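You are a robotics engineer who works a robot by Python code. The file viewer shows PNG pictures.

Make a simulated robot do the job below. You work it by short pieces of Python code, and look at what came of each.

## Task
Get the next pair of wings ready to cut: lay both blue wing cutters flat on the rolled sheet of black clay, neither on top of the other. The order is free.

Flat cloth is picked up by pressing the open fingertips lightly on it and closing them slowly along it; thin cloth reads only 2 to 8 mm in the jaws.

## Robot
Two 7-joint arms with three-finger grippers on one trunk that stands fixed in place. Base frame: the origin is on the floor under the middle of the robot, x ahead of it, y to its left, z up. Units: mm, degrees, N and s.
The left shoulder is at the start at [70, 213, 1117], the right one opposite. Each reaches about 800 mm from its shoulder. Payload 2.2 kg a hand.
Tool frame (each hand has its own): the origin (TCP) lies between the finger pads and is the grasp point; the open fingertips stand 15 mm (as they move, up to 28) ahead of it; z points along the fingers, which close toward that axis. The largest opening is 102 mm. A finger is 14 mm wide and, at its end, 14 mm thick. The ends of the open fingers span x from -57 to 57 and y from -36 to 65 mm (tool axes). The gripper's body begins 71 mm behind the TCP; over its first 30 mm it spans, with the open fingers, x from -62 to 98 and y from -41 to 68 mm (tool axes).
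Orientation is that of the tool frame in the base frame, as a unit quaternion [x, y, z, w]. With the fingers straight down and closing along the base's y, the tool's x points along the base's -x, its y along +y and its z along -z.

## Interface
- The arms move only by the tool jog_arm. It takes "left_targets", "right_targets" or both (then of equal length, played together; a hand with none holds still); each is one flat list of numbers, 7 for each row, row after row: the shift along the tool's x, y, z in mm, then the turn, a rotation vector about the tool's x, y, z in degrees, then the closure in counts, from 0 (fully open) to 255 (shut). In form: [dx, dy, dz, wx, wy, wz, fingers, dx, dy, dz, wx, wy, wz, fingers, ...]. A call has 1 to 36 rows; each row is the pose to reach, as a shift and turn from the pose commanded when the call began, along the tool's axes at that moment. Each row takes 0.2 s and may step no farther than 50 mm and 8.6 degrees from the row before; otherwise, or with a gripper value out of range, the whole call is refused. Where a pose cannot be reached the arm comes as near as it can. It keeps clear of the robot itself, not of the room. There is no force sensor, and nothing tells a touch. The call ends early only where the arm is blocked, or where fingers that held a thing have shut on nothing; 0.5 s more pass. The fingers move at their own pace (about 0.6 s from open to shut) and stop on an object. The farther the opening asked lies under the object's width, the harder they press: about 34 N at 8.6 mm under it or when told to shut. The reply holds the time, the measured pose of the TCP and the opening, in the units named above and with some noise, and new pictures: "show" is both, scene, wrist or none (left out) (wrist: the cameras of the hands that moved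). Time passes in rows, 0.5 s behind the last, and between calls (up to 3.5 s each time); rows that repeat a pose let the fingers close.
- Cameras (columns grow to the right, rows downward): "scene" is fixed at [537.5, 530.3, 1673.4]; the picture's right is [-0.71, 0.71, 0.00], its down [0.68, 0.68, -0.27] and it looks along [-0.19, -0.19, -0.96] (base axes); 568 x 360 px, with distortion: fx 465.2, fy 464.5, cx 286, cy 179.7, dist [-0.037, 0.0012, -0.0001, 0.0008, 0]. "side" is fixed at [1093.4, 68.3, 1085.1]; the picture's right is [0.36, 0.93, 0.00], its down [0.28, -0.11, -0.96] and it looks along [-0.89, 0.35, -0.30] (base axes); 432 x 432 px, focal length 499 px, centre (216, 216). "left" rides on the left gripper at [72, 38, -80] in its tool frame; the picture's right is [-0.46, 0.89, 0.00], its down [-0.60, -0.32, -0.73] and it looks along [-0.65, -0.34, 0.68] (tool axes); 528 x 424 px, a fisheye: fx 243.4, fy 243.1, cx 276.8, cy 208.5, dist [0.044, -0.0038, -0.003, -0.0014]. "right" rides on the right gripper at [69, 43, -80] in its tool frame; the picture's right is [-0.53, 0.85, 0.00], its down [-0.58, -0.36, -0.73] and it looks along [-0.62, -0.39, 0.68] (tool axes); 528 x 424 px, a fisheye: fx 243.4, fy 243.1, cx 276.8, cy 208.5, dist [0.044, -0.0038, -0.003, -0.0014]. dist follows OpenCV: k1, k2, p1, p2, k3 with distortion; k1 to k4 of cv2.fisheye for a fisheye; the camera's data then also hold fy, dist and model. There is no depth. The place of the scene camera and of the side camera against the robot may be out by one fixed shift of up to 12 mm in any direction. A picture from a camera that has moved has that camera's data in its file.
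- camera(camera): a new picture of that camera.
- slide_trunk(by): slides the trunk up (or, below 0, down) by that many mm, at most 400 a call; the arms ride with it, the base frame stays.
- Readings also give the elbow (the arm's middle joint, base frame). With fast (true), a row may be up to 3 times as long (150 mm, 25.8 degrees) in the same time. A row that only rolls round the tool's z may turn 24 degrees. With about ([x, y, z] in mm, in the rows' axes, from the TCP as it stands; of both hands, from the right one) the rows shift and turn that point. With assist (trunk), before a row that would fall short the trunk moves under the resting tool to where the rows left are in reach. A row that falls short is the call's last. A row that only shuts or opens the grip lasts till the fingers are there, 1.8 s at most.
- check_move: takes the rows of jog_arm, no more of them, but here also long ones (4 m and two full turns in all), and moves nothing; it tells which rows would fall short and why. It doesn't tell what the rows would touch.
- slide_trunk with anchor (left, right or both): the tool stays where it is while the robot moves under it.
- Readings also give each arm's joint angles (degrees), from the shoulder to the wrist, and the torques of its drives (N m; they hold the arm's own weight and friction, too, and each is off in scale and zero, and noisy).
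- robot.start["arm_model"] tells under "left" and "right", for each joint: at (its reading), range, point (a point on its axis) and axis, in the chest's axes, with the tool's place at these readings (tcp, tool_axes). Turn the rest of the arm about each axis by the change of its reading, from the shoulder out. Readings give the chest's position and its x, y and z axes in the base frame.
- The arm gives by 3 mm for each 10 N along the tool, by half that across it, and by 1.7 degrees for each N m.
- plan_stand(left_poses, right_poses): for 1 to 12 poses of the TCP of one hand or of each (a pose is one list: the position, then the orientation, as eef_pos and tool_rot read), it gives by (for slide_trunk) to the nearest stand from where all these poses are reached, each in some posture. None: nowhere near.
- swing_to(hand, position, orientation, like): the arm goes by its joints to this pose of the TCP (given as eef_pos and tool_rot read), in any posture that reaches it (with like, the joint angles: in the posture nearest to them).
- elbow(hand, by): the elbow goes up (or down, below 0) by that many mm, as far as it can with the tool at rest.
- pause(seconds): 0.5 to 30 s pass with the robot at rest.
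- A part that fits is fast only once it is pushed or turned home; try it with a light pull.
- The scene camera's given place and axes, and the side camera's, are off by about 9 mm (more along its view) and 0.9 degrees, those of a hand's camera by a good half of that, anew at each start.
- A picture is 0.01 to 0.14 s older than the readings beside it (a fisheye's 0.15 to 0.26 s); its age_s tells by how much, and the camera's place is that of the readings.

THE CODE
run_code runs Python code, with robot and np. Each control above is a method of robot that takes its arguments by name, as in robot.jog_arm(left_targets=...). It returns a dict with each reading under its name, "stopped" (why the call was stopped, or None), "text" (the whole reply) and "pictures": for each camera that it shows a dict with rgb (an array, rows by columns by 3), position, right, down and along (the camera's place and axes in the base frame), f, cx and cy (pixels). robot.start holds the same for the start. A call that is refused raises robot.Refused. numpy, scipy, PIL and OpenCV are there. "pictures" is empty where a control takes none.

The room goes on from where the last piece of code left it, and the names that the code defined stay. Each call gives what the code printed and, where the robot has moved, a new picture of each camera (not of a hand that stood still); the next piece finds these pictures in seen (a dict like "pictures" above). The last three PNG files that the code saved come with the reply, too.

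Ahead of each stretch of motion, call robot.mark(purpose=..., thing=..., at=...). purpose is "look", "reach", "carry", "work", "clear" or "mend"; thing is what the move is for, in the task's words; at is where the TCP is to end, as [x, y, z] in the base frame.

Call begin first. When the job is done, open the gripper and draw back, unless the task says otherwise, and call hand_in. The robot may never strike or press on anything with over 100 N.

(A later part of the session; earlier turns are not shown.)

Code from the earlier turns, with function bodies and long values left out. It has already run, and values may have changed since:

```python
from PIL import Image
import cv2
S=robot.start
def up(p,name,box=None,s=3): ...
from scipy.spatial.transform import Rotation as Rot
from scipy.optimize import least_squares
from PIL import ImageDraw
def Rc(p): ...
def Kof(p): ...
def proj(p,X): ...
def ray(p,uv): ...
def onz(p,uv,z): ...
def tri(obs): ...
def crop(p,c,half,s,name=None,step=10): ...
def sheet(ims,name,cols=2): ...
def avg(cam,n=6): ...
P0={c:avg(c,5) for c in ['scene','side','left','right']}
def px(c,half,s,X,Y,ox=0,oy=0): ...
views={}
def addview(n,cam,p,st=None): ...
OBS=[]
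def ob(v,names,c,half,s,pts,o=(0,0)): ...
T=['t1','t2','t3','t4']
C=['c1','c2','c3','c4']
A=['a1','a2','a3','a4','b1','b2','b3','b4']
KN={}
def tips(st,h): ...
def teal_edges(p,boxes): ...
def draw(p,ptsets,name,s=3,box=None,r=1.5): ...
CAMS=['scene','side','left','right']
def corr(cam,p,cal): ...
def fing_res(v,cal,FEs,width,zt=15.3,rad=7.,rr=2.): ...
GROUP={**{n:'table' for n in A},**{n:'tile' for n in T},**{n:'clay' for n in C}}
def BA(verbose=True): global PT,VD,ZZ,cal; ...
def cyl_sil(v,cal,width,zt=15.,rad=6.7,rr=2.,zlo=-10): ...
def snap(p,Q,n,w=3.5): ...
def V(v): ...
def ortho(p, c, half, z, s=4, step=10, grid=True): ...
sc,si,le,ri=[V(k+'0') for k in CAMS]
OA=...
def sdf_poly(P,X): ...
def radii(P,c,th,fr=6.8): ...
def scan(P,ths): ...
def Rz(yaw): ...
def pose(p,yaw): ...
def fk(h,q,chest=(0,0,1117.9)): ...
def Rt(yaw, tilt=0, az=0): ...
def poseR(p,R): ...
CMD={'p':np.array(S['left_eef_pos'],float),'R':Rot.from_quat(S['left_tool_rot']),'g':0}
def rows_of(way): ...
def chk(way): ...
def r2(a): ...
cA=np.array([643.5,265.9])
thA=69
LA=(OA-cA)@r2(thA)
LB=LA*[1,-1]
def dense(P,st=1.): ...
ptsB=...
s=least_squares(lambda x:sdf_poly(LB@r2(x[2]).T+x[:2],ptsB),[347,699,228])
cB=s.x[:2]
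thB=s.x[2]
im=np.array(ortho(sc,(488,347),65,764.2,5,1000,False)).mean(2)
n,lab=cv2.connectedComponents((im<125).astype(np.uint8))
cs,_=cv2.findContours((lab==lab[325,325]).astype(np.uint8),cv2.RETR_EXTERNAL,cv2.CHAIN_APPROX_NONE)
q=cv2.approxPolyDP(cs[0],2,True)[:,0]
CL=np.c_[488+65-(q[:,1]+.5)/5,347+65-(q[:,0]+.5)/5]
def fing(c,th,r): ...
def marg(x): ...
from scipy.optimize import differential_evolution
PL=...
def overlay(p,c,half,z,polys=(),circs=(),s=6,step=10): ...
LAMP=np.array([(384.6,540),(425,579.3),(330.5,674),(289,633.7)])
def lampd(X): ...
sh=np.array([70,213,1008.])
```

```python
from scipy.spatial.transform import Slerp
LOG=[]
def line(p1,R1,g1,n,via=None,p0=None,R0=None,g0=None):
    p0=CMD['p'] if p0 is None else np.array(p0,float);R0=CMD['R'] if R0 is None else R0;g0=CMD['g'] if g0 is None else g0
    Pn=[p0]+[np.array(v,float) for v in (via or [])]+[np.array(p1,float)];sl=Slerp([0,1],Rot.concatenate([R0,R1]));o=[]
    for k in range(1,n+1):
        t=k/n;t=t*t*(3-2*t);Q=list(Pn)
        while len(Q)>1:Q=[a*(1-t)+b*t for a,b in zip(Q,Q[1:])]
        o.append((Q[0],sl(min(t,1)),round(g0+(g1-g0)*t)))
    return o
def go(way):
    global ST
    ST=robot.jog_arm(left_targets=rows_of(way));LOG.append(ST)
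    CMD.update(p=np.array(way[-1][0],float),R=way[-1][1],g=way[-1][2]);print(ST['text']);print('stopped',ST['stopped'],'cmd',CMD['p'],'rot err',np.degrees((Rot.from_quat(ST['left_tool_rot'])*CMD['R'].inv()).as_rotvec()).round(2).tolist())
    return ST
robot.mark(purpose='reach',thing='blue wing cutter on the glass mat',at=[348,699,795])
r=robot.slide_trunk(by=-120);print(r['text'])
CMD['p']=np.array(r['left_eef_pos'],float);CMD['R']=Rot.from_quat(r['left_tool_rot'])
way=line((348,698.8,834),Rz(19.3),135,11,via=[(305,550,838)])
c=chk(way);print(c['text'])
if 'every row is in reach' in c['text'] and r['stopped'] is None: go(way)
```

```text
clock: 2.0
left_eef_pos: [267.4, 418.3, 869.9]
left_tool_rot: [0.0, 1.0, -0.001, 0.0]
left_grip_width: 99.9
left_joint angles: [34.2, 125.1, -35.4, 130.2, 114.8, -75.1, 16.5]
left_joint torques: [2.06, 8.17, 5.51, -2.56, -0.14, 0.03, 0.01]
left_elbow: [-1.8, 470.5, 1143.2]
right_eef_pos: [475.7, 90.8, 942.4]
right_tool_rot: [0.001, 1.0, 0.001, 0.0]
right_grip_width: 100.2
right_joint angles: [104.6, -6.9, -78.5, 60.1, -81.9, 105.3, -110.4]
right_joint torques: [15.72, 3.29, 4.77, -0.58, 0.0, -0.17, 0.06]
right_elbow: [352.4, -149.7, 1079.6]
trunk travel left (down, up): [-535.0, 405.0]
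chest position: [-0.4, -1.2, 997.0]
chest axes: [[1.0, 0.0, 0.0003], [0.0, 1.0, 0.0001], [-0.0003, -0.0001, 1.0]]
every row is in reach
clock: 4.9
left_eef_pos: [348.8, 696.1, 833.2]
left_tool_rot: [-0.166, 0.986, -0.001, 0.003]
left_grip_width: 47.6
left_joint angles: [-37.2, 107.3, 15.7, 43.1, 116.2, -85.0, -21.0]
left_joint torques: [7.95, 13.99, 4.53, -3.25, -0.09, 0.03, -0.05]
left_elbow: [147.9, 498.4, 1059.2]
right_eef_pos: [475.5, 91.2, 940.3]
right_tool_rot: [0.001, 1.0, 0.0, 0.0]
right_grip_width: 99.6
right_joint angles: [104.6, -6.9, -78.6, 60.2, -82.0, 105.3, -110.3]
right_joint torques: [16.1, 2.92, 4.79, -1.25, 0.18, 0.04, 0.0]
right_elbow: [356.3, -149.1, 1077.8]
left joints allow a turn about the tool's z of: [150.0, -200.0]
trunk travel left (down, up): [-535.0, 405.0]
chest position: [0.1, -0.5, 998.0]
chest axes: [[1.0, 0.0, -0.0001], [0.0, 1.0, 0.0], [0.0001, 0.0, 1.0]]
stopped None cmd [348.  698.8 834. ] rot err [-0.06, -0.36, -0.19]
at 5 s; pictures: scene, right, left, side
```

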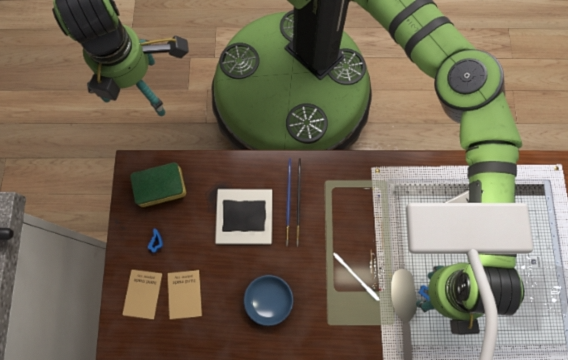

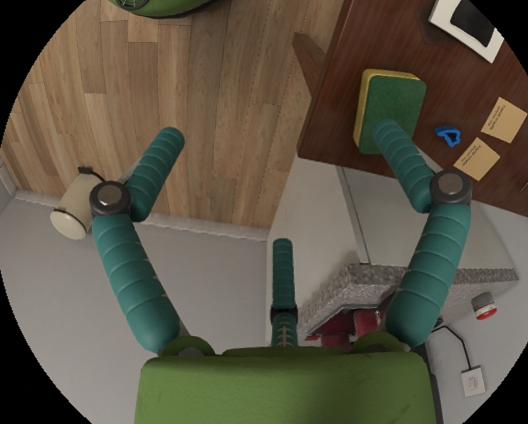

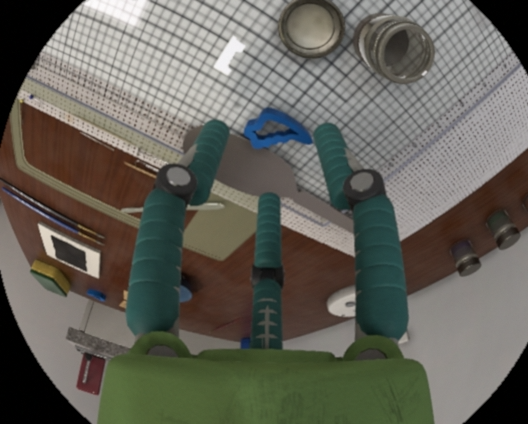

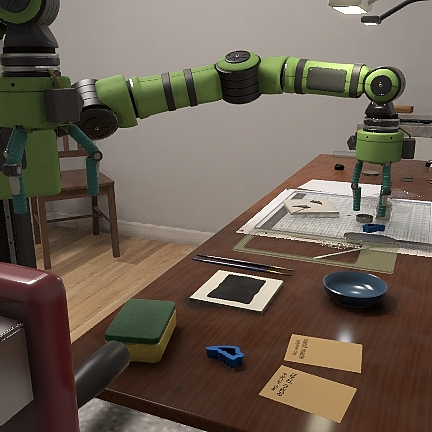

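```python
r=robot.camera(camera='left');print(r['text'],r.keys())
# camera mount in the tool frame (nominal)
R0=Rot.from_quat(S['left_tool_rot']).as_matrix()
MNT={}
for h in('left','right'):
    R0=Rot.from_quat(S[h+'_tool_rot']).as_matrix();p=S['pictures'][h]
    MNT[h]=(R0.T@(p['position']-S[h+'_eef_pos']),Rc(p)@R0);print(MNT[h][0])
def tcp_of(h,p):
    R=Rc(p).T@MNT[h][1]; return p['position']-R@MNT[h][0],R
def take(k,cams=CAMS,n=4):
    for c in cams:
        p=avg(c,n)
        views[c+str(k)]=(c,p,*(tcp_of(c,p) if c in MNT else (None,None)))
take(1);print(views['left1'][2],views['right1'][2],tcp_of('left',P0['left'])[0])
up(views['left1'][1],'a.png',None,3)
sheet([crop(V('left1'),(275,140),70,5),crop(V('side1'),(372,210),35,10),overlay(V('left1'),cB,58,776.7,[LB@r2(thB).T+cB]),crop(V('scene1'),(430,295),35,10)],'b.png')
sheet([crop(V('left1'),(75,255),50,7),crop(V('right1'),(470,45),50,7),crop(V('right1'),(478,138),50,7),crop(V('side1'),(55,170),50,7)],'c.png')
```

```text
taken dict_keys(['stopped', 'text', 'taken', 'pictures'])
[ 72.9  36.8 -80.6]
[ 70.4  43.6 -80.5]
[348.7 699.1 833.5] [477.9  91.6 942.1] [268.7 418.4 987.9]
at 5 s; pictures: a.png, b.png, c.png
```

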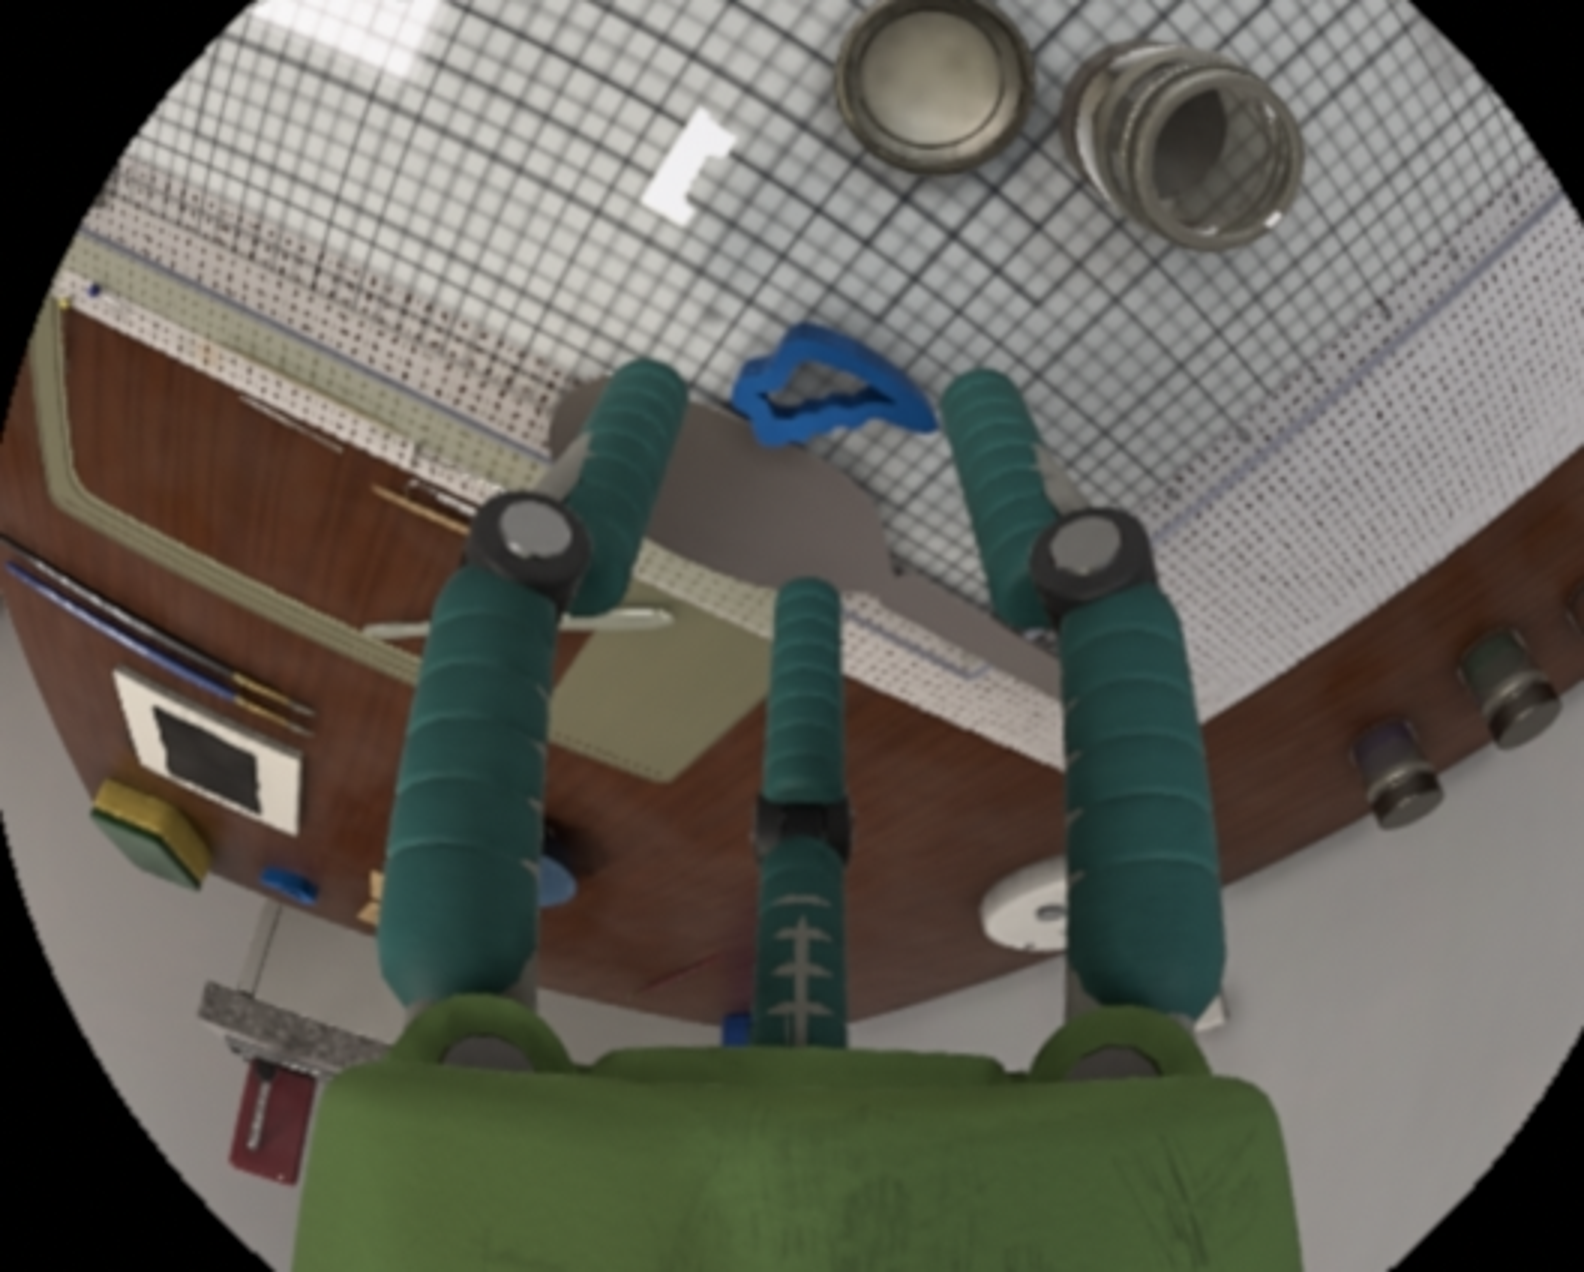

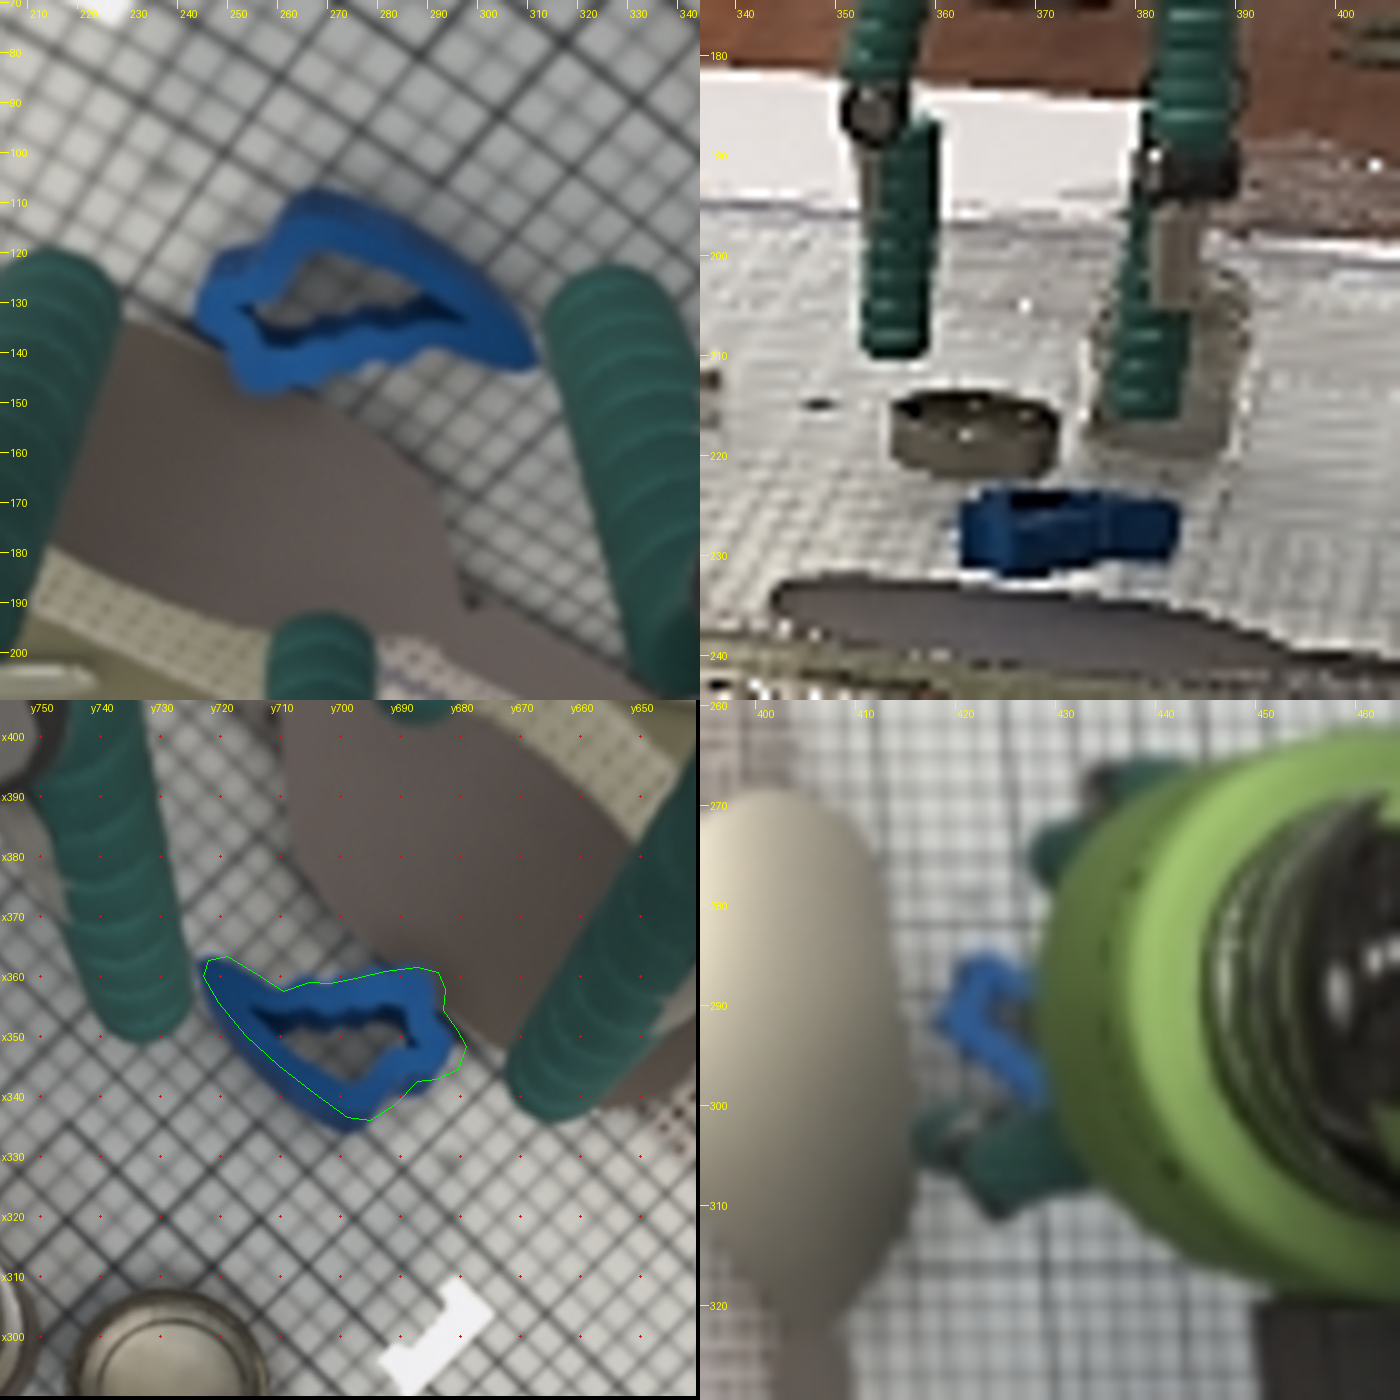

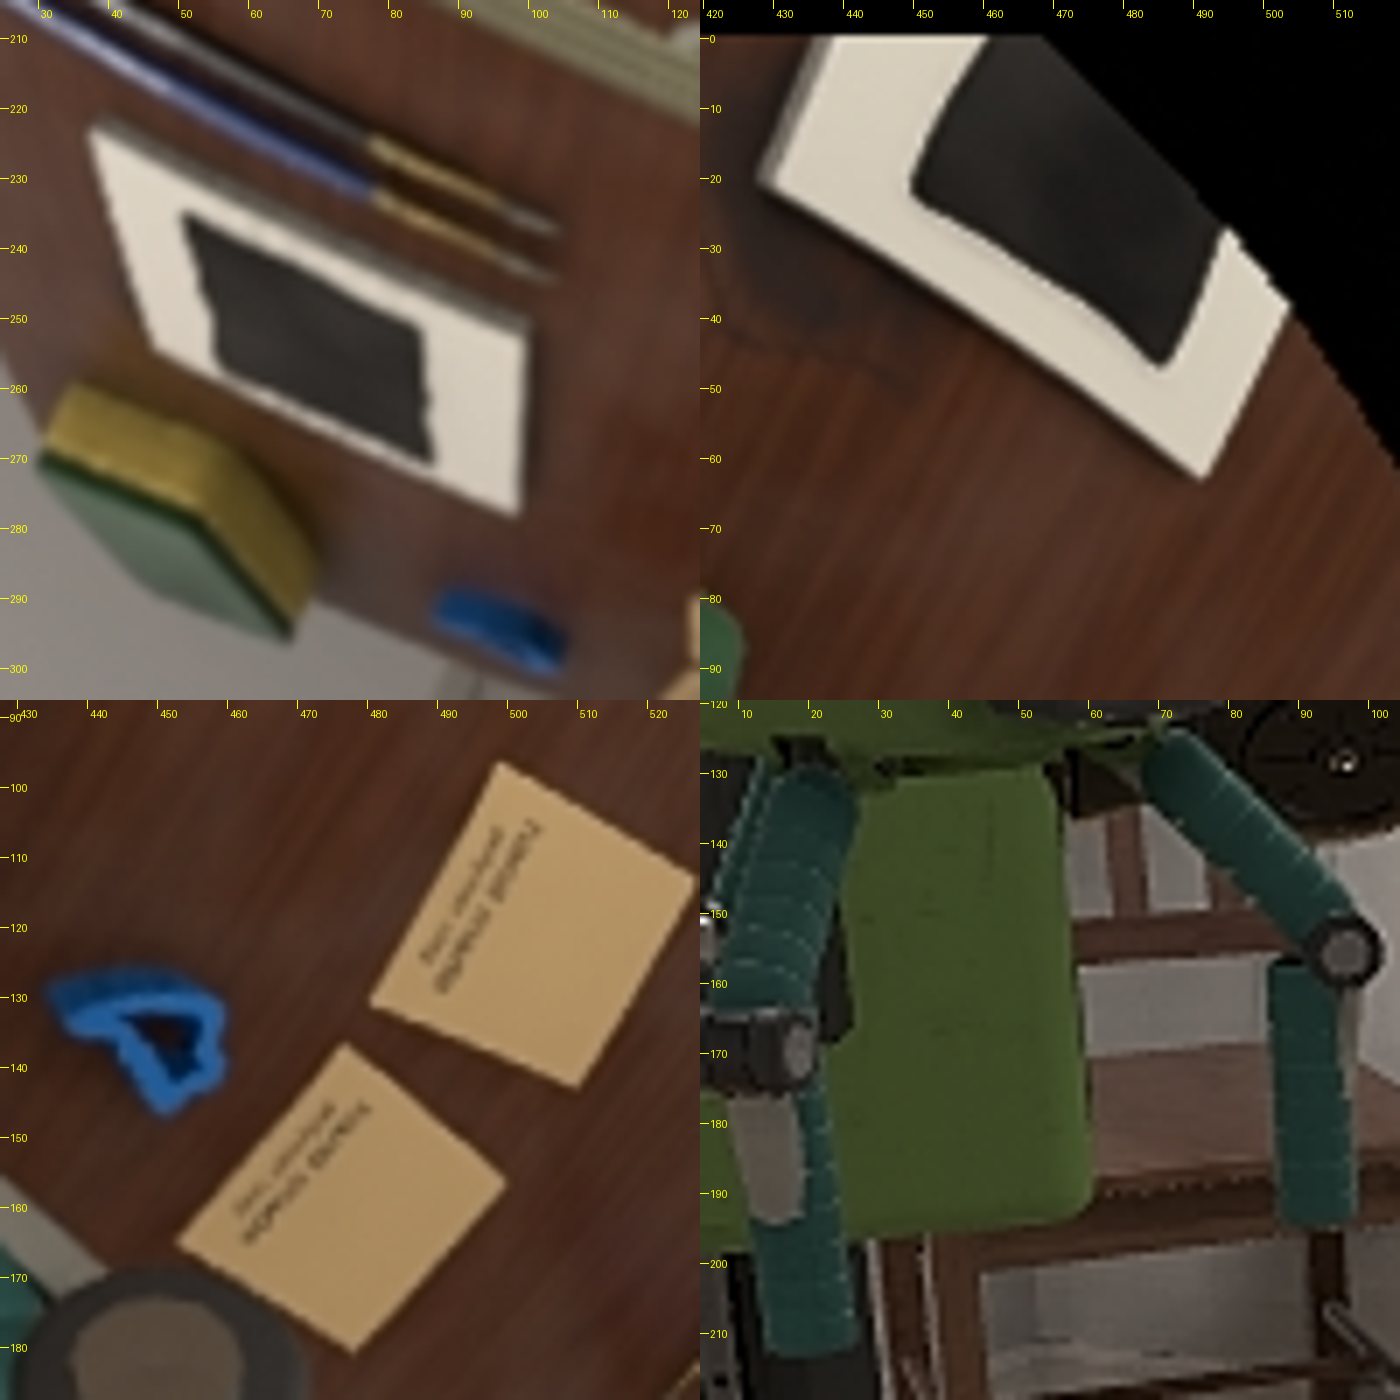

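```python
print([robot.camera(camera='left')['pictures']['left']['position'].tolist() for i in range(6)])
MNT['left']=(np.array([72,37.8,-80.]),MNT['left'][1]);MNT['right']=(np.array([69,43.4,-80.]),MNT['right'][1])
print(MNT['left'][1].round(4).tolist(),MNT['right'][1].round(4).tolist())
for v in views:
    c,p=views[v][:2]
    if c in MNT: views[v]=(c,p,*tcp_of(c,p));print(v,views[v][2],np.degrees((Rot.from_matrix(views[v][3])*Rz(0).inv()).as_rotvec()).round(2).tolist())
def tipsv(v,w,zt): return [views[v][2]+views[v][3]@np.array([(w/2+7)*np.cos(a),(w/2+7)*np.sin(a),zt]) for a in np.radians([90,210,330])]
for h in MNT:
    for i,t in enumerate(tipsv(h+'0',100,15)): KN[h+str(i)]=t
for i,t in enumerate(tipsv('right1',100,15)): KN['r1_%d'%i]=t
def fitfing(v,w,zt=27.5):
    for it in range(2):
        E=[snap(views[v][1],Q,n) for Q,n in cyl_sil(v,cal,w,zt,zlo=8)]
        s=least_squares(lambda x:fing_res(v,cal,E,x[0],x[1],6.75),[w,zt],loss='soft_l1',f_scale=.3);w,zt=s.x
    return w,zt,s.fun.std()
w,zt,e=fitfing('left1',47.6);print('fingers',w,zt,e)
for i,t in enumerate(tipsv('left1',47.6,zt)): KN['l1_%d'%i]=t
ob('side1',['l1_2','l1_1'],(372,210),35,10,[(895,356),(1145,418)],(700,0))
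ob('side1',['r1_0','r1_1'],(55,170),50,7,[(1317,1224),(813,1352)],(700,700))
ob('left1',T+C,(75,255),50,7,[(153,349),(88,130),(529,334),(520,518),(215,365),(180,210),(424,331),(436,466)])
ob('right1',['t1','t4','c1','c4'],(470,45),50,7,[(773,186),(1203,481),(907,193),(1164,370)],(700,0))
ob('right1',A,(478,138),50,7,[(174,1241),(345,1042),(508,1182),(354,1355),(369,1003),(499,760),(698,880),(579,1090)],(0,700))
# cutter B top, inner-outline features
for n,o in {'Bsh':[('left1',(268,117)),('scene0',(431.7,288.3)),('left0',(485.3,50.6))],'Btip':[('left1',(306.5,141)),('scene0',(433.2,305)),('left0',(496.8,61.3)),('side0',(383,225))],'Bc':[('left1',(256,143.5)),('scene0',(419.8,291.5)),('left0',(480.5,64)),('side0',(368.5,226.5))]}.items():
    for v,uv in o: OBS.append((v,n,np.array(uv)))
    GROUP[n]='Btop'
BA()
sc,si,le,ri=[V(k+'0') for k in CAMS];l1=V('left1')
print(fitfing('left1',47.6))
ims=[]
for z in (762,766,770):
    a=np.array(ortho(sc,(385,685),55,z,5));b=np.array(ortho(l1,(385,685),55,z,5));c=np.array(ortho(le,(385,685),55,z,5));d=np.array(ortho(si,(385,685),55,z,5))
    ims+=[Image.fromarray((a//2+x//2)) for x in (b,c,d)]
sheet(ims,'a.png',3)
sheet([ortho(l1,(350,701),30,ZZ['Btop'],14,5),crop(l1,(277,128),42,10)],'b.png')
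```

```text
[[267.3, 710.2, 913.6], [267.3, 710.2, 913.6], [267.3, 710.2, 913.6], [267.3, 710.2, 913.6], [267.3, 710.2, 913.6], [267.3, 710.2, 913.6]]
[[-0.4649, 0.8854, -0.0028], [-0.6039, -0.3194, -0.7303], [-0.6474, -0.3378, 0.6832]] [[-0.5336, 0.8457, 0.0003], [-0.5767, -0.3636, -0.7315], [-0.6186, -0.3905, 0.6818]]
left0 [267.8 417.4 988.5] [-0.11, 0.0, 0.0]
right0 [ 474.6   91.5 1061.9] [-0.0, 0.0, -0.11]
left1 [348.1 697.9 834.1] [-0.2, -0.28, 19.13]
right1 [476.6  91.7 942.6] [0.12, -0.18, -0.13]
fingers 46.95889788794415 26.68469360378485 0.840451478902755
scene0 rms 0.34 max 1.25 left0
side0 rms 0.23 max 0.7 left0
left0 rms 0.29 max 0.86 t2
right0 rms 0.2 max 0.7 t1
side1 rms 0.57 max 1.02 r1_1
left1 rms 0.33 max 0.88 t3
right1 rms 0.22 max 0.64 t1
left finger rms 0.31
right finger rms 0.2
{'scene': [-13.77, 7.13, 10.03, 0.5, -0.16, 0.06], 'side': [0.93, -0.97, -7.77, 0.12, -0.44, -0.15], 'left': [2.77, 5.25, 4.05, 0.06, -0.15, -0.15], 'right': [-2.01, 1.62, -2.57, 0.16, -0.3, -0.28]}
{'Btop': np.float64(779.6131050238466), 'clay': np.float64(767.164337831672), 'table': np.float64(760.6800051814618), 'tile': np.float64(765.8538349016507)} {'Btop': np.float64(0.8907435861946573), 'clay': np.float64(0.7267846600174881), 'table': np.float64(0.9407171457278773), 'tile': np.float64(0.739541222232375)} [ 14.9   6.9 102.5]
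{'Bc': [355.5, 685.7, 779.6], 'Bsh': [337.8, 696.7, 779.7], 'Btip': [358.3, 718.2, 779.6], 'a1': [712.2, 268.7, 760.6], 'a2': [674.7, 316.6, 760.7], 'a3': [742.1, 369.4, 760.6], 'a4': [779.6, 321.3, 760.7], 'b1': [667.4, 323.3, 760.7], 'b2': [620.1, 361.4, 760.6], 'b3': [674.2, 428.0, 760.6], 'b4': [721.5, 389.9, 760.8], 'c1': [494.8, 294.5, 767.1], 'c2': [436.1, 354.9, 767.2], 'c3': [480.1, 397.5, 767.2], 'c4': [539.0, 340.4, 767.2], 't1': [487.0, 270.5, 765.9], 't2': [410.3, 347.9, 765.8], 't3': [487.0, 424.4, 765.7], 't4': [564.0, 347.6, 766.0]}
(np.float64(49.78318227806535), np.float64(27.12364457205245), np.float64(0.32270465697406064))
at 5 s; pictures: a.png, b.png
```

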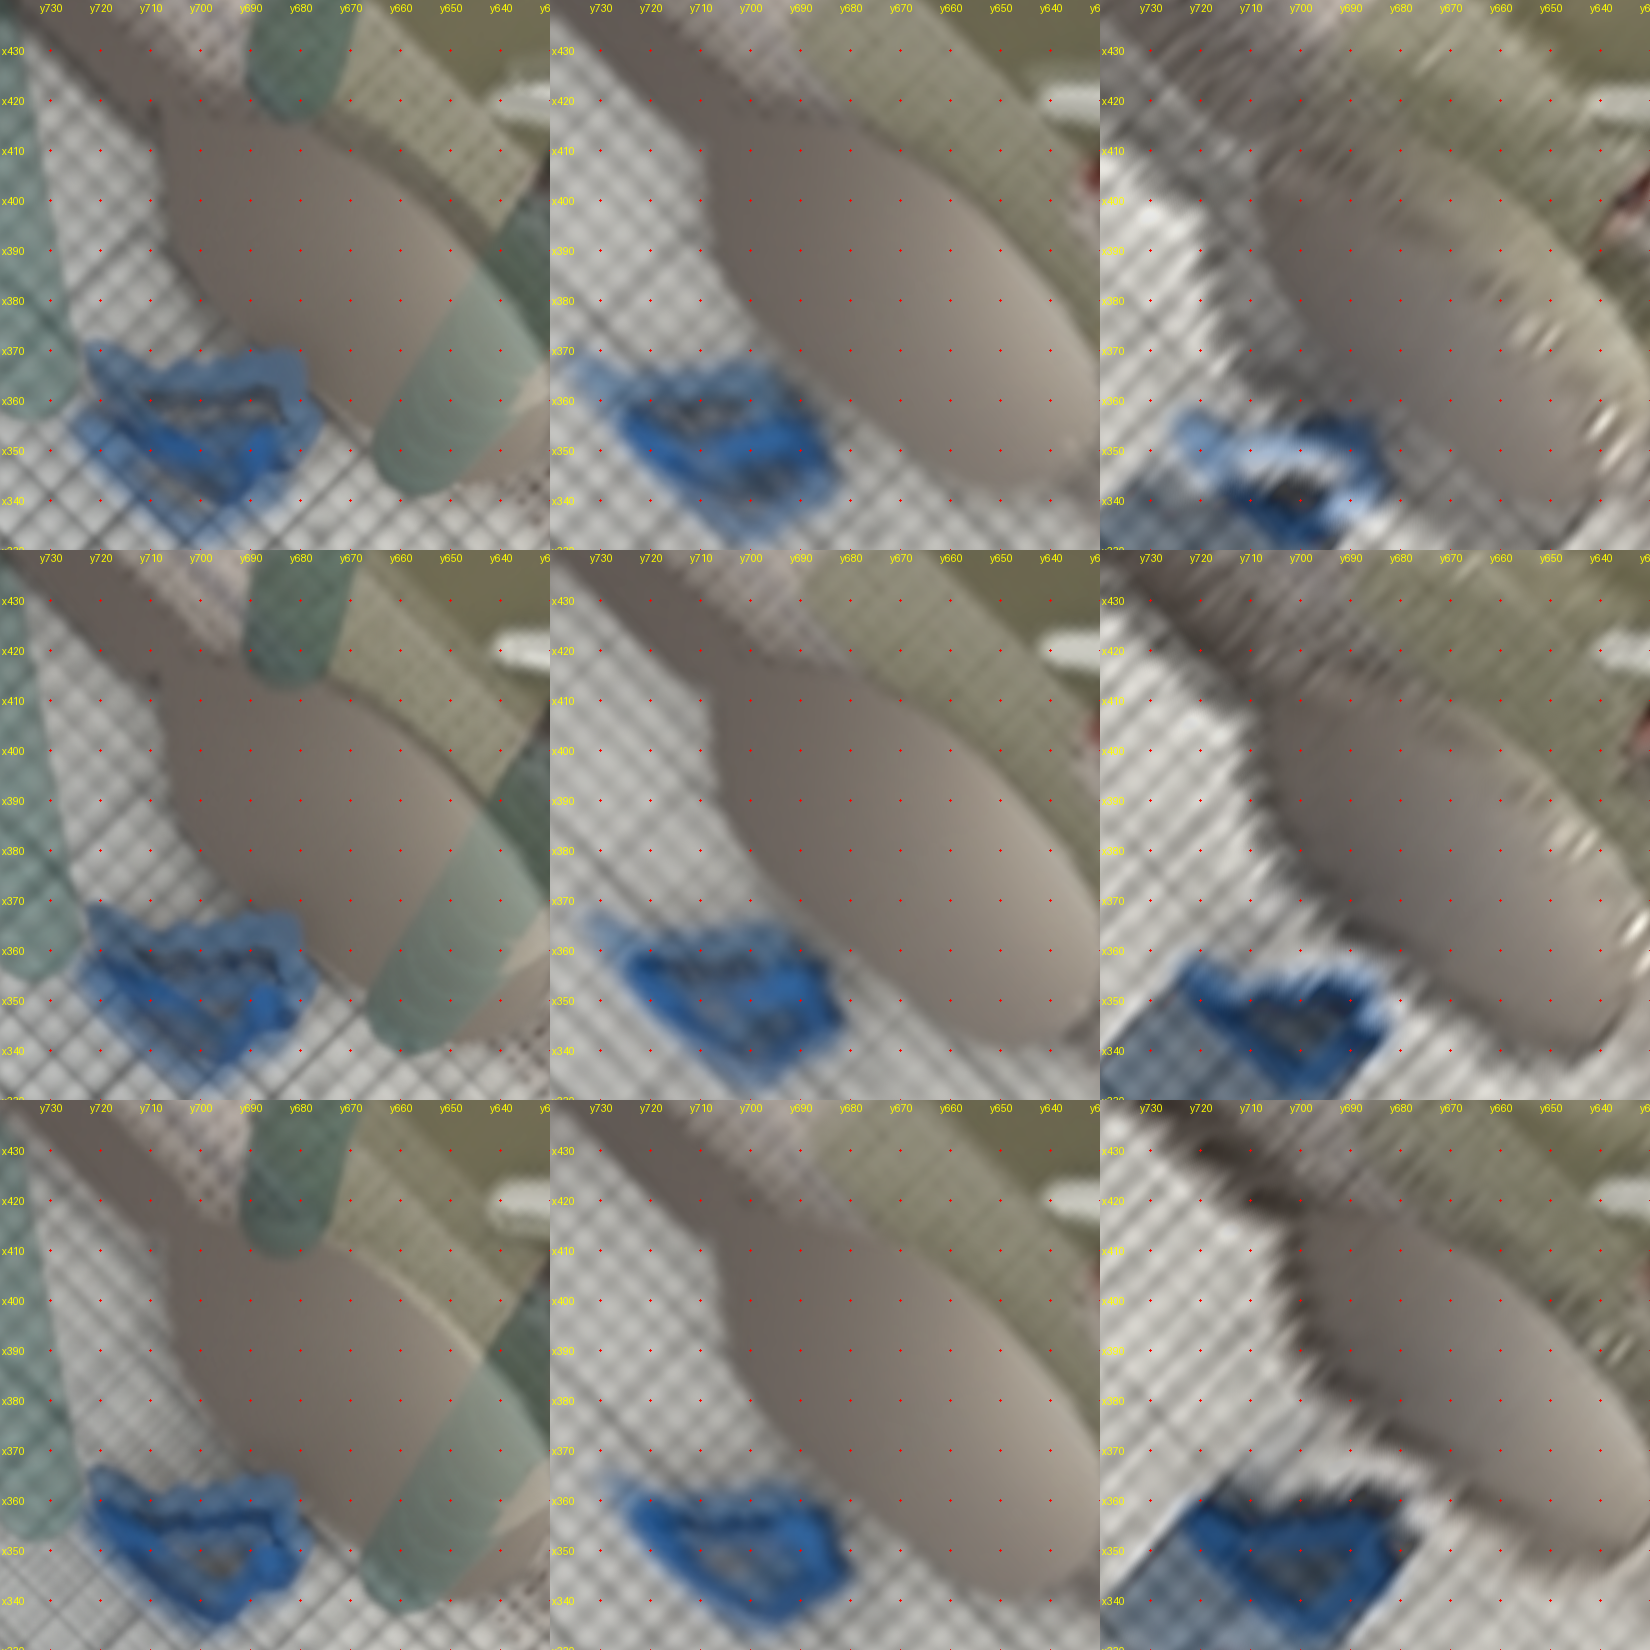

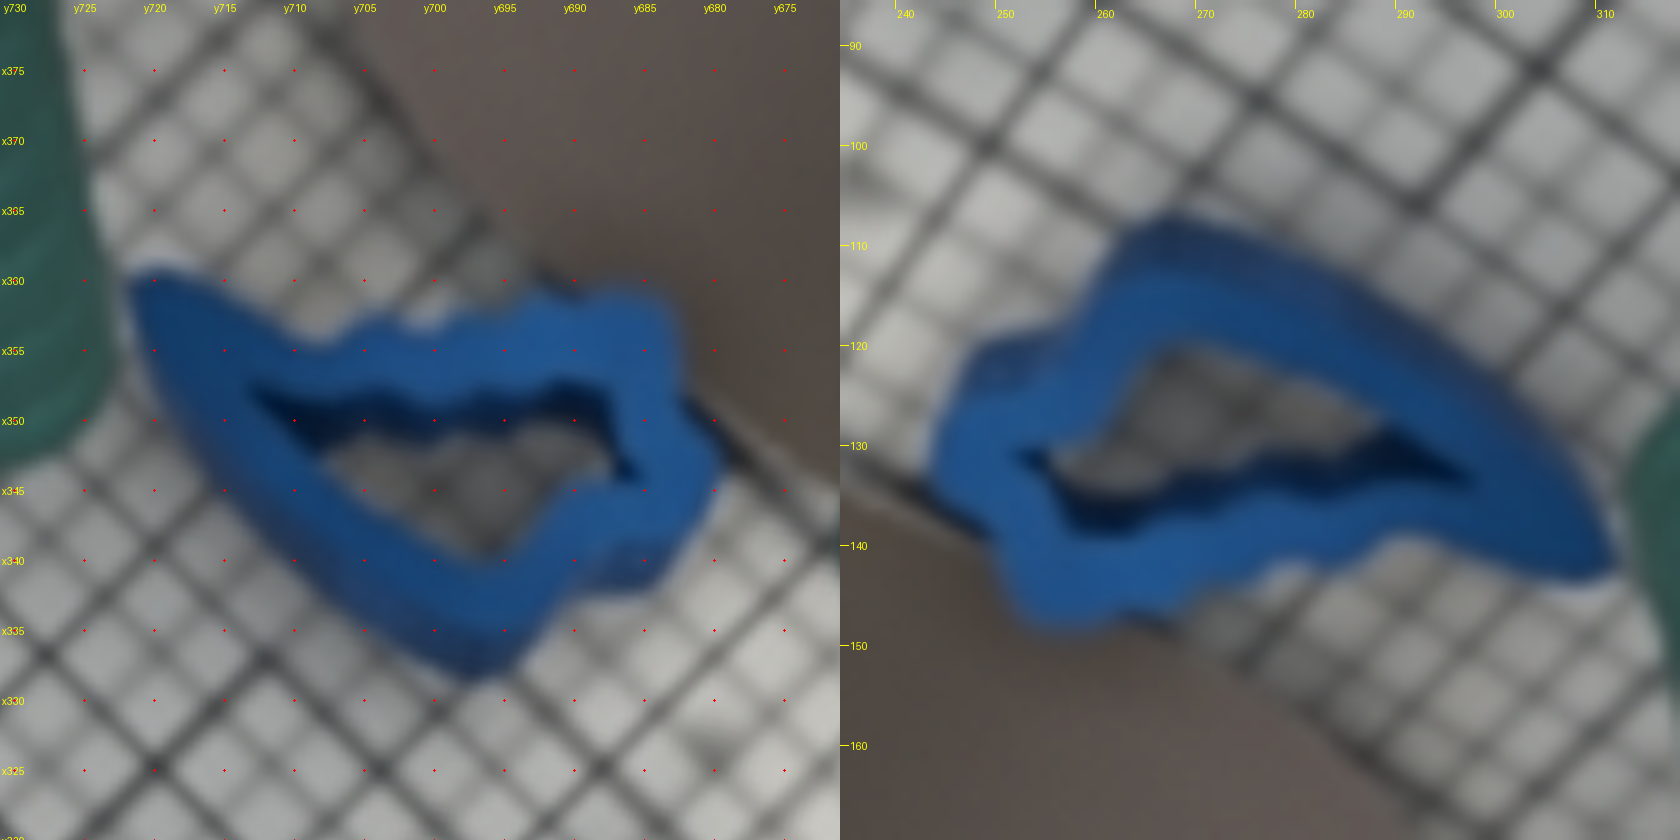

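```python
q=np.array([(128,280),(140,268),(165,265),(220,288),(270,320),(300,340),(325,343),(355,320),(390,315),(425,330),(460,312),(500,315),(520,296),(550,293),(580,302),(605,290),(645,290),(672,310),(682,355),(683,400),(712,440),(722,465),(705,510),(680,540),(640,543),(605,545),(575,575),(550,610),(520,630),(480,635),(430,625),(370,590),(300,540),(240,480),(190,415),(150,345)],float)
OB=np.c_[380-q[:,1]/14,731-q[:,0]/14]
gB=scan(OB,range(218,276,3))
print(VD['left1'].round(2).tolist(),l1['position'])
X=onz(si,[(232.6,359.3)],772.4)[0];print([ (h,proj(si,X-[0,0,h])[0].round(1).tolist()) for h in (8,10,12)])
print('A top',[tri(o)[0] for o in ([(sc,(154.1,229.5)),(si,(207.5,347.6)),(ri,(403,97.6))],[(sc,(149,246.7)),(si,(232.6,357.5)),(ri,(415.5,107))],[(sc,(153.3,250.2)),(si,(240.6,354.2)),(ri,(420.7,103.7))])])
s1=V('side1');D=dense(OB,.7)
sheet([draw(p,[proj(p,np.c_[D,np.full(len(D),z)]) for z in (779.6,767.6)],None,s,b,1) for p,s,b in((s1,16,(350,205,400,240)),(l1,10,(237,97,317,157)))],'a.png')
```

```text
218 [346.8 700.8] [20.49, 20.49, 20.48]
221 [346.6 700.4] [20.17, 20.17, 20.17]
224 [346.5 700.1] [19.84, 19.84, 19.84]
227 [346.5 699.9] [19.48, 19.47, 19.46]
230 [346.4 699.7] [19.1, 19.1, 19.1]
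233 [345.8 699.9] [18.91, 18.91, 18.02]
236 [345.3 699.3] [19.25, 19.25, 17.81]
239 [344.9 698.1] [19.65, 19.65, 18.02]
242 [345.5 695.5] [19.76, 19.76, 19.76]
245 [345.4 695. ] [19.67, 19.67, 19.67]
248 [345.4 694.5] [19.56, 19.56, 19.56]
251 [345.3 694.1] [19.53, 19.52, 19.53]
254 [345.5 693.7] [19.62, 19.61, 19.61]
257 [345.6 693.4] [19.64, 19.65, 19.64]
260 [345.8 693.2] [19.67, 19.67, 19.67]
263 [345.9 693. ] [19.71, 19.71, 19.7]
266 [346.2 692.8] [19.95, 19.95, 19.95]
269 [346.6 692.9] [20.22, 20.22, 20.23]
272 [347.  693.1] [20.38, 20.38, 20.39]
275 [347.3 693.4] [20.45, 20.45, 20.45]
[-0.51, -0.02, -0.37, -0.01, 0.21, -0.05] [273.8 711.5 914.9]
[(8, [232.5, 365.5]), (10, [232.5, 367.1]), (12, [232.5, 368.7])]
A top [array([629.4, 245.5, 772.3]), array([658. , 263.9, 771.7]), array([656.1, 274.9, 772.1])]
at 5 s; pictures: a.png
```

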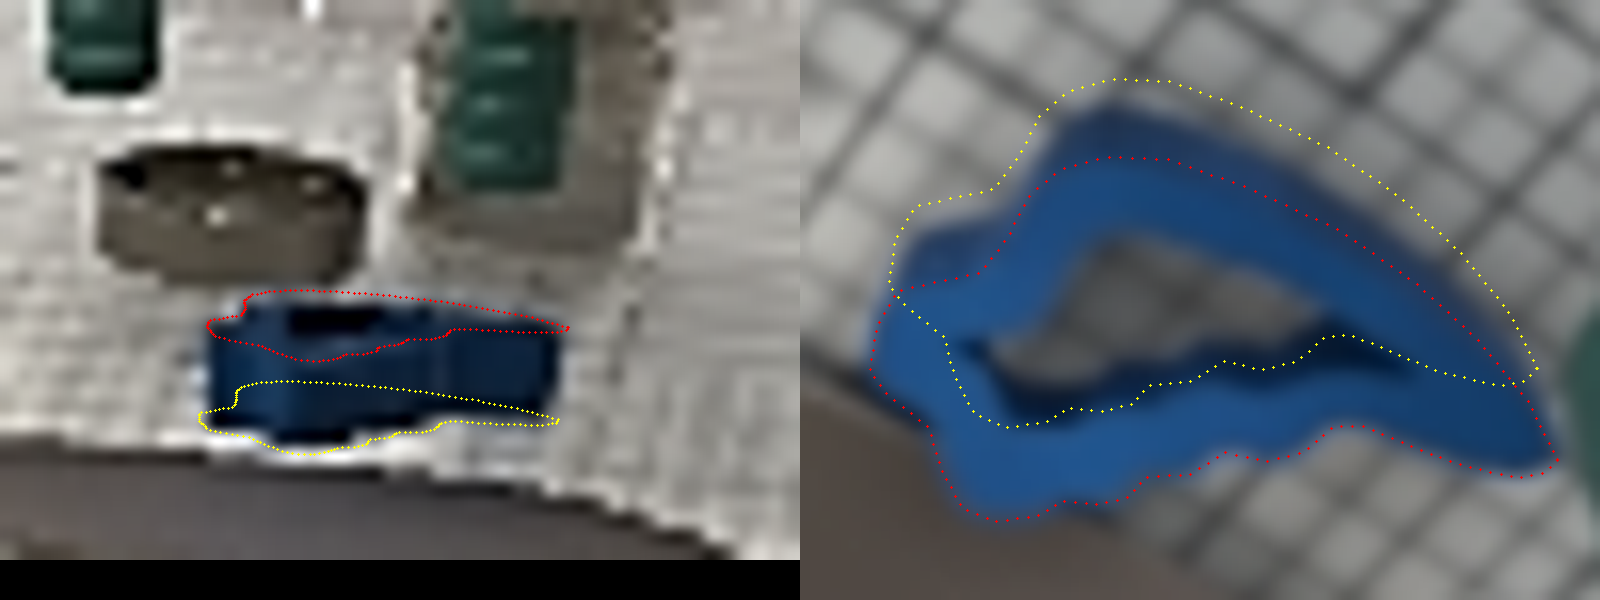

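```python
cB=np.array([346.4,699.6]);thB=230.5;LB=(OB-cB)@r2(thB);LA=LB*[1,-1]
robot.mark(purpose='reach',thing='blue wing cutter on the glass mat',at=[346.6,700.3,798.3])
go(line((346.6,700.3,798.3),Rz(20.6),158,5))
take(2,['left','side']);l2=V('left2');print(views['left2'][2],fitfing('left2',ST['left_grip_width']+2,27.8))
sheet([draw(p,[proj(p,np.c_[D,np.full(len(D),z)]) for z in (779.6,)],None,s,b,1) for p,s,b in((V('side2'),14,(345,195,405,245)),(l2,6,(197,97,347,217)))],'a.png')
```

```text
clock: 6.5
left_eef_pos: [346.4, 698.4, 797.1]
left_tool_rot: [-0.176, 0.984, 0.002, 0.002]
left_grip_width: 37.1
left_joint angles: [-42.0, 105.7, 16.4, 44.6, 117.4, -80.2, -19.4]
left_joint torques: [7.97, 11.84, 4.17, -3.13, -0.15, 0.03, 0.02]
left_elbow: [150.1, 502.0, 1043.2]
right_eef_pos: [475.4, 91.3, 940.2]
right_tool_rot: [0.001, 1.0, 0.0, 0.0]
right_grip_width: 99.6
right_joint angles: [104.6, -6.9, -78.6, 60.1, -82.0, 105.3, -110.4]
right_joint torques: [16.25, 3.18, 5.08, -0.77, 0.06, -0.07, 0.05]
right_elbow: [356.3, -149.1, 1077.8]
left joints allow a turn about the tool's z of: [150.0, -200.0]
trunk travel left (down, up): [-535.0, 405.0]
chest position: [-0.0, -0.6, 998.0]
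chest axes: [[1.0, 0.0, -0.0001], [0.0, 1.0, 0.0001], [0.0001, -0.0001, 1.0]]
stopped None cmd [346.6 700.3 798.3] rot err [0.27, -0.18, -0.32]
[345.8 700.1 799.1] (np.float64(39.677671222529455), np.float64(27.744838139092618), np.float64(0.382948013363354))
at 6 s; pictures: scene, left, side, a.png
```

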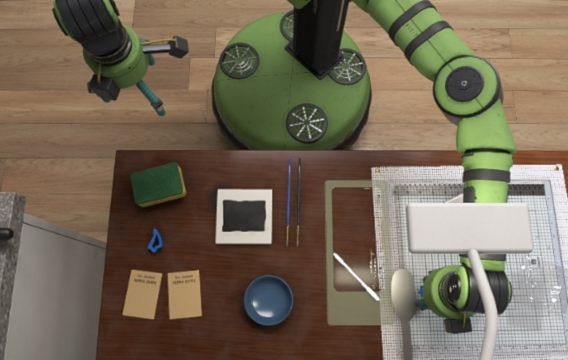

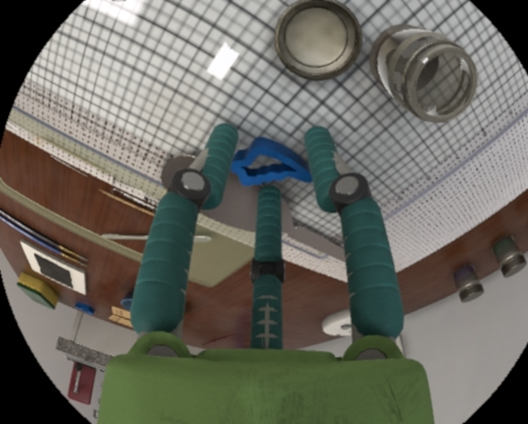

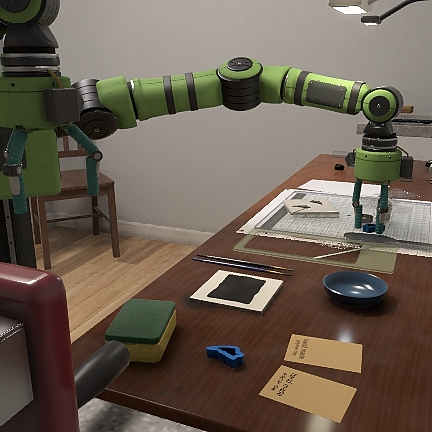

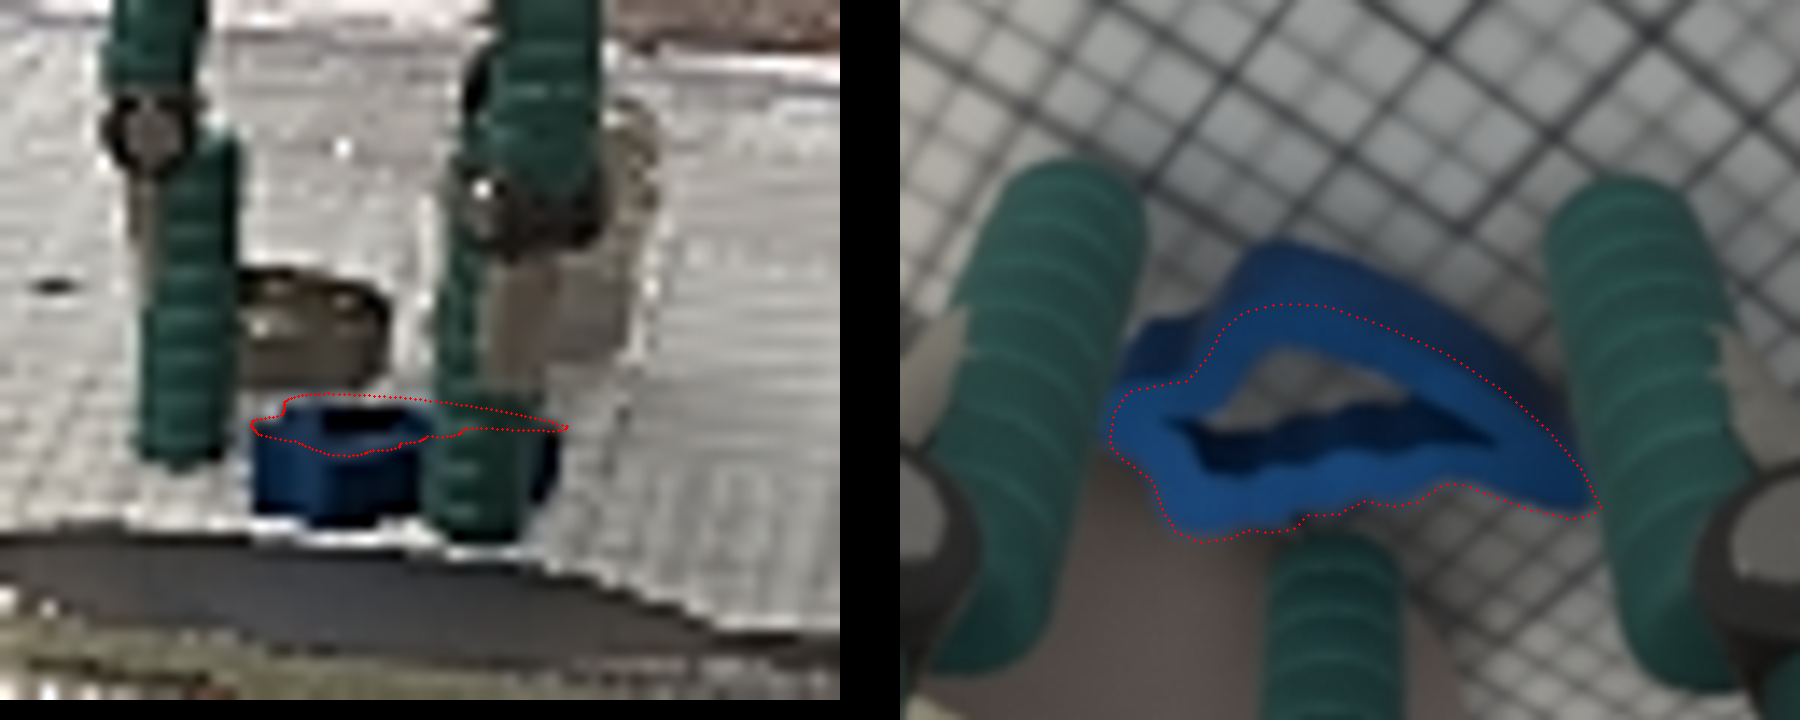

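```python
p=CMD['p'].copy();R=CMD['R']
go([(p,R,185),(p,R,205),(p,R,220)])
take(3,['left'],2);print(views['left3'][2])
if 17<ST['left_grip_width']<28:
    robot.mark(purpose='carry',thing='first blue wing cutter, to the sheet of black clay',at=[469,359,798])
    go(line(p+[2,-6,34],R,220,4))
    take(4,['left','side'],3)
    sheet([crop(V('left3'),(272,157),60,6),crop(V('left4'),(272,157),60,6),crop(V('side4'),(372,210),30,12)],'a.png')
```

```text
clock: 7.8
left_eef_pos: [346.2, 698.5, 796.8]
left_tool_rot: [-0.176, 0.984, 0.002, 0.002]
left_grip_width: 19.7
left_joint angles: [-41.9, 105.6, 16.4, 44.7, 117.3, -80.2, -19.4]
left_joint torques: [7.29, 12.8, 4.66, -3.2, -0.04, -0.04, -0.04]
left_elbow: [151.8, 503.9, 1046.6]
right_eef_pos: [475.4, 91.3, 940.3]
right_tool_rot: [0.001, 1.0, 0.0, 0.0]
right_grip_width: 99.6
right_joint angles: [104.6, -6.9, -78.6, 60.1, -82.0, 105.3, -110.4]
right_joint torques: [16.45, 3.78, 4.82, -1.33, 0.13, 0.04, -0.03]
right_elbow: [356.3, -149.1, 1077.8]
left joints allow a turn about the tool's z of: [150.0, -200.0]
trunk travel left (down, up): [-535.0, 405.0]
chest position: [-0.0, -0.5, 998.0]
chest axes: [[1.0, 0.0, 0.0], [0.0, 1.0, 0.0], [0.0, 0.0, 1.0]]
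stopped None cmd [346.6 700.3 798.3] rot err [0.27, -0.18, -0.32]
[345.5 700.2 798.8]
clock: 9.0
left_eef_pos: [349.5, 693.2, 830.8]
left_tool_rot: [-0.176, 0.984, 0.002, 0.002]
left_grip_width: 19.7
left_joint angles: [-34.9, 106.6, 15.2, 45.7, 114.2, -84.9, -17.7]
left_joint torques: [7.84, 14.21, 4.61, -2.86, -0.14, -0.15, -0.02]
left_elbow: [146.3, 499.6, 1056.0]
right_eef_pos: [475.4, 91.2, 940.3]
right_tool_rot: [0.001, 1.0, 0.0, 0.0]
right_grip_width: 99.6
right_joint angles: [104.5, -6.9, -78.6, 60.1, -82.0, 105.3, -110.4]
right_joint torques: [16.26, 3.4, 5.07, -1.17, 0.08, -0.04, 0.02]
right_elbow: [356.3, -149.1, 1077.8]
left joints allow a turn about the tool's z of: [150.0, -200.0]
trunk travel left (down, up): [-535.0, 405.0]
chest position: [-0.0, -0.6, 998.0]
chest axes: [[1.0, 0.0, 0.0], [0.0, 1.0, 0.0001], [0.0, -0.0001, 1.0]]
stopped None cmd [348.6 694.3 832.3] rot err [0.27, -0.18, -0.32]
at 9 s; pictures: scene, left, side, a.png
```

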